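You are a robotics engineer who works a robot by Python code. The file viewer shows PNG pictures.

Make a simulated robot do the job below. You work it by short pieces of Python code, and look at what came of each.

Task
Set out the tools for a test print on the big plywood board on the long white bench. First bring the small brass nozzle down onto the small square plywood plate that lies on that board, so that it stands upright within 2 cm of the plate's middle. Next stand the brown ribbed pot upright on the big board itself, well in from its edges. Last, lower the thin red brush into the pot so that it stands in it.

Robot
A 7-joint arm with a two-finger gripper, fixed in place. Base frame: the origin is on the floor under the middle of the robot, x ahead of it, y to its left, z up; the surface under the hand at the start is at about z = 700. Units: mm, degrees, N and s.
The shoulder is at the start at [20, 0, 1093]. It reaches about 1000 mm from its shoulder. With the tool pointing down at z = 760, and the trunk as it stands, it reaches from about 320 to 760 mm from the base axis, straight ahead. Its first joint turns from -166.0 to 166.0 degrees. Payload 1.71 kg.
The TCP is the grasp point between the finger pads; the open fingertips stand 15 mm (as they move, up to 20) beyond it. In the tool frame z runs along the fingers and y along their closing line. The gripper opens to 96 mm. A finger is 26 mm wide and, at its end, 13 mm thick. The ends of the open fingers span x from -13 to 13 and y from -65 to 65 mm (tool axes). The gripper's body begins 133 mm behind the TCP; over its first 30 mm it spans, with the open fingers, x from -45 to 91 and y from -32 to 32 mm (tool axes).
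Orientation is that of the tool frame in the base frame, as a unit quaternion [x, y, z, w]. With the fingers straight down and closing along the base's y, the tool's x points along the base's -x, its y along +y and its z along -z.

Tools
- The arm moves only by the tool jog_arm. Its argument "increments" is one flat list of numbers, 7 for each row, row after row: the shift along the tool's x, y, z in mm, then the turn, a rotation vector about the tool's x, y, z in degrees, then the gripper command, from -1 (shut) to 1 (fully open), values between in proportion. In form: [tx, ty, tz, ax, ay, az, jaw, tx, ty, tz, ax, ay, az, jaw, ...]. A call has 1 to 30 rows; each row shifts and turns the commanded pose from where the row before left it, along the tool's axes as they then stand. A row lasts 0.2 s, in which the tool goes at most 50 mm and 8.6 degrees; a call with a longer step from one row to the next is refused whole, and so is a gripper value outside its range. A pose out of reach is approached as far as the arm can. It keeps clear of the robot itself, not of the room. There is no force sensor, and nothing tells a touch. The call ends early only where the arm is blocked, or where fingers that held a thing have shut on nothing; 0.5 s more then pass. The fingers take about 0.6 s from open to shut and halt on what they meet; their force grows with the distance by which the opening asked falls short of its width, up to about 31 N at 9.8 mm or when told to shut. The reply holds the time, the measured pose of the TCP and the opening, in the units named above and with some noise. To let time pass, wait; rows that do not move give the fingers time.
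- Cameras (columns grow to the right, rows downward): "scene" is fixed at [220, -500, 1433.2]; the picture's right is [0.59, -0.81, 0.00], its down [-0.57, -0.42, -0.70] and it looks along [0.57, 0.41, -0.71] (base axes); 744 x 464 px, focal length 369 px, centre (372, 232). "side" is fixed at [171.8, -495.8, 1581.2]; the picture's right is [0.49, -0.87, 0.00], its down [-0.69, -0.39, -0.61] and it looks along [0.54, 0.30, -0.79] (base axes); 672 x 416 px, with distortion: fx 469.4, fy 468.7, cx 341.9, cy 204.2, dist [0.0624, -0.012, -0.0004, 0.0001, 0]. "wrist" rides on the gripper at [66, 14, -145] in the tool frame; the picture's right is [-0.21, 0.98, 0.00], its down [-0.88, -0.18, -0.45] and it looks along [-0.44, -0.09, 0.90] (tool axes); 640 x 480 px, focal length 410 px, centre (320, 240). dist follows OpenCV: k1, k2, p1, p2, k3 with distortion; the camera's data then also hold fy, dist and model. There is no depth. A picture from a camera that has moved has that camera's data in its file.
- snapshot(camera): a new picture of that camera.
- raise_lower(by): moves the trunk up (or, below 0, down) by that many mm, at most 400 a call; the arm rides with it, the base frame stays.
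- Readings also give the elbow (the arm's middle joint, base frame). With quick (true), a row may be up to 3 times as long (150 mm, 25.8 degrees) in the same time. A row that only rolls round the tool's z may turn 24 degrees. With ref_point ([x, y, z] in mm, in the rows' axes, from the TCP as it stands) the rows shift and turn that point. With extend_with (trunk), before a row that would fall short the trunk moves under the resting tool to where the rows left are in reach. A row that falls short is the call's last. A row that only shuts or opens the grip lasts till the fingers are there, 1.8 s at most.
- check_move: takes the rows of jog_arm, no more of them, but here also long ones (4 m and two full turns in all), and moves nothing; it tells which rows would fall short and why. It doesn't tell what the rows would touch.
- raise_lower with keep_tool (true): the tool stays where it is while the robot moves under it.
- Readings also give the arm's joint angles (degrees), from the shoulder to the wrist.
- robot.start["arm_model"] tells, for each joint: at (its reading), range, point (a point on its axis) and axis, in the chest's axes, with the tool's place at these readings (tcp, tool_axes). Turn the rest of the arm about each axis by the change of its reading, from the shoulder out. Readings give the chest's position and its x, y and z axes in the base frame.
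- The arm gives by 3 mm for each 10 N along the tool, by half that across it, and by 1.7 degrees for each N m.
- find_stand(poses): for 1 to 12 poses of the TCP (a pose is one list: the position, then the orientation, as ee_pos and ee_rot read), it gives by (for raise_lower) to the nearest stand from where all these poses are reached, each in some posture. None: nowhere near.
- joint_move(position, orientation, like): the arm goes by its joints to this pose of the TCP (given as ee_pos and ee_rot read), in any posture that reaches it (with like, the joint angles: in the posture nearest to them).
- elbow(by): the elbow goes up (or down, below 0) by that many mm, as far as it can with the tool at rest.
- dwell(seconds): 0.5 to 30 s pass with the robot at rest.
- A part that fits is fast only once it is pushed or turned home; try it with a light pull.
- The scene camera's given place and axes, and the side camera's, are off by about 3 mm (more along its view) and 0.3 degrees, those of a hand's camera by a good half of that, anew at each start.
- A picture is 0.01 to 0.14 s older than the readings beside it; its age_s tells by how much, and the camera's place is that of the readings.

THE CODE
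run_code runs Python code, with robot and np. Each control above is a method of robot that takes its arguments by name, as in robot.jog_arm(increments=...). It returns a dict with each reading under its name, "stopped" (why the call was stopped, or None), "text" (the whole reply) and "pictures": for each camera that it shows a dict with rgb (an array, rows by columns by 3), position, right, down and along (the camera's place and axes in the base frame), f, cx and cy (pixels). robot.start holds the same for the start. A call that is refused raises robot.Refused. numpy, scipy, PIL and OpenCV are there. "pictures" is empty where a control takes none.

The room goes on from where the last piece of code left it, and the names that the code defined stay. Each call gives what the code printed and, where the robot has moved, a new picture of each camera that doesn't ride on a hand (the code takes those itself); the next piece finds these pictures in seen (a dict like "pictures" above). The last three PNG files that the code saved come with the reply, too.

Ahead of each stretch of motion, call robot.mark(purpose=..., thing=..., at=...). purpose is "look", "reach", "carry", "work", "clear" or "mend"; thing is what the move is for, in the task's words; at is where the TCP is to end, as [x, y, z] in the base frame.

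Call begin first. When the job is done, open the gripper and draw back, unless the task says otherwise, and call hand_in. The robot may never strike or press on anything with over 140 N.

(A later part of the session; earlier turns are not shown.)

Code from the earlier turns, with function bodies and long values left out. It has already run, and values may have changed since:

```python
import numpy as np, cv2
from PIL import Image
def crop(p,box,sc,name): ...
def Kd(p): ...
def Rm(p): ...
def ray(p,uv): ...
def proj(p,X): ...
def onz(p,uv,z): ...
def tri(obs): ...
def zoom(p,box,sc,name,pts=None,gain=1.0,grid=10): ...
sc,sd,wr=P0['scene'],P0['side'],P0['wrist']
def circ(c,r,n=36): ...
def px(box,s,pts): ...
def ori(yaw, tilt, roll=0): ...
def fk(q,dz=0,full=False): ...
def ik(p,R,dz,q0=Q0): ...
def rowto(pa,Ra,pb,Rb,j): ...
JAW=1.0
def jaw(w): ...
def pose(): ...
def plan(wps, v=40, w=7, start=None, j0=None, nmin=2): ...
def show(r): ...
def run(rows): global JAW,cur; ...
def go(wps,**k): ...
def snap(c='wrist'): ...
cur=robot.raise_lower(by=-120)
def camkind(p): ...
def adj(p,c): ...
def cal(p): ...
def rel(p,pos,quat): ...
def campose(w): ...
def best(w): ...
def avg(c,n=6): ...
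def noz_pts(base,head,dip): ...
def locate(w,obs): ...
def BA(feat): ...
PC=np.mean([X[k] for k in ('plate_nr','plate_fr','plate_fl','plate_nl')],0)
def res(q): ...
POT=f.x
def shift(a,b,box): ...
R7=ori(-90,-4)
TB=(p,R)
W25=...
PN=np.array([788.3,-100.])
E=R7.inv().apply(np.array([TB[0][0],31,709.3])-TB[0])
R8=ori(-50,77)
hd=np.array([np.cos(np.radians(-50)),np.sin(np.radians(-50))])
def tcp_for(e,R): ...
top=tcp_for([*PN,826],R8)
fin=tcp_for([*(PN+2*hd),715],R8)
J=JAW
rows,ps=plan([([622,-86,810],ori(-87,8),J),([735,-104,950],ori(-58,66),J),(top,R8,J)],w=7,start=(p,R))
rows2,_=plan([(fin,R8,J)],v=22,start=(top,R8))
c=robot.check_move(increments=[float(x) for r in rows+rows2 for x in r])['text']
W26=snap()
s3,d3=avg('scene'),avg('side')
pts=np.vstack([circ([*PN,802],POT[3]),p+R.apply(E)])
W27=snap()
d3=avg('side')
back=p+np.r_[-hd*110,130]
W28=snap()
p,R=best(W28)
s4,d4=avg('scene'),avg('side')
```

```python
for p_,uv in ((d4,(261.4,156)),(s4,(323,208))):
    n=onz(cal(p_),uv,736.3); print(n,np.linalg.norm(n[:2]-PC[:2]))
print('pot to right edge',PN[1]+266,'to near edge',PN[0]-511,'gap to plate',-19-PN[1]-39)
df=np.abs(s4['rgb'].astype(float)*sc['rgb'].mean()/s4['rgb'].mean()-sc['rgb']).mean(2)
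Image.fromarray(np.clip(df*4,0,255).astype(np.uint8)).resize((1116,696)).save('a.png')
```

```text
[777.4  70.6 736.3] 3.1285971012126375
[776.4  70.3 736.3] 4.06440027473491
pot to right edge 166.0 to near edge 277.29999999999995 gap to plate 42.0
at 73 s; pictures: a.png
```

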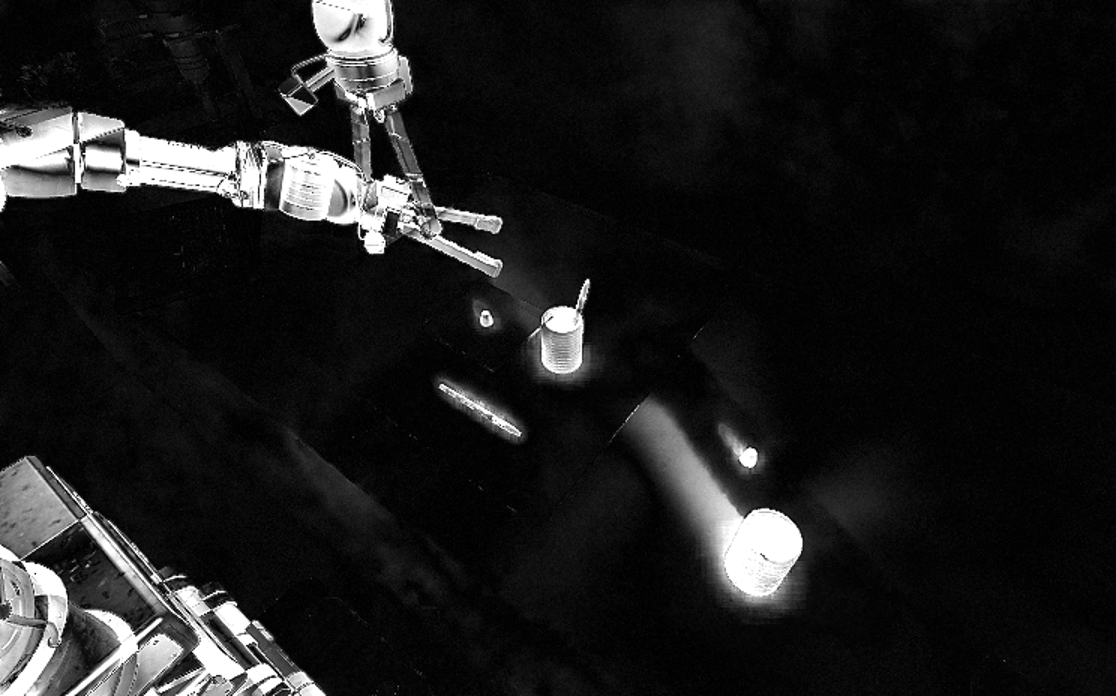

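Request:
hand_in()

```text
Handed in.
```

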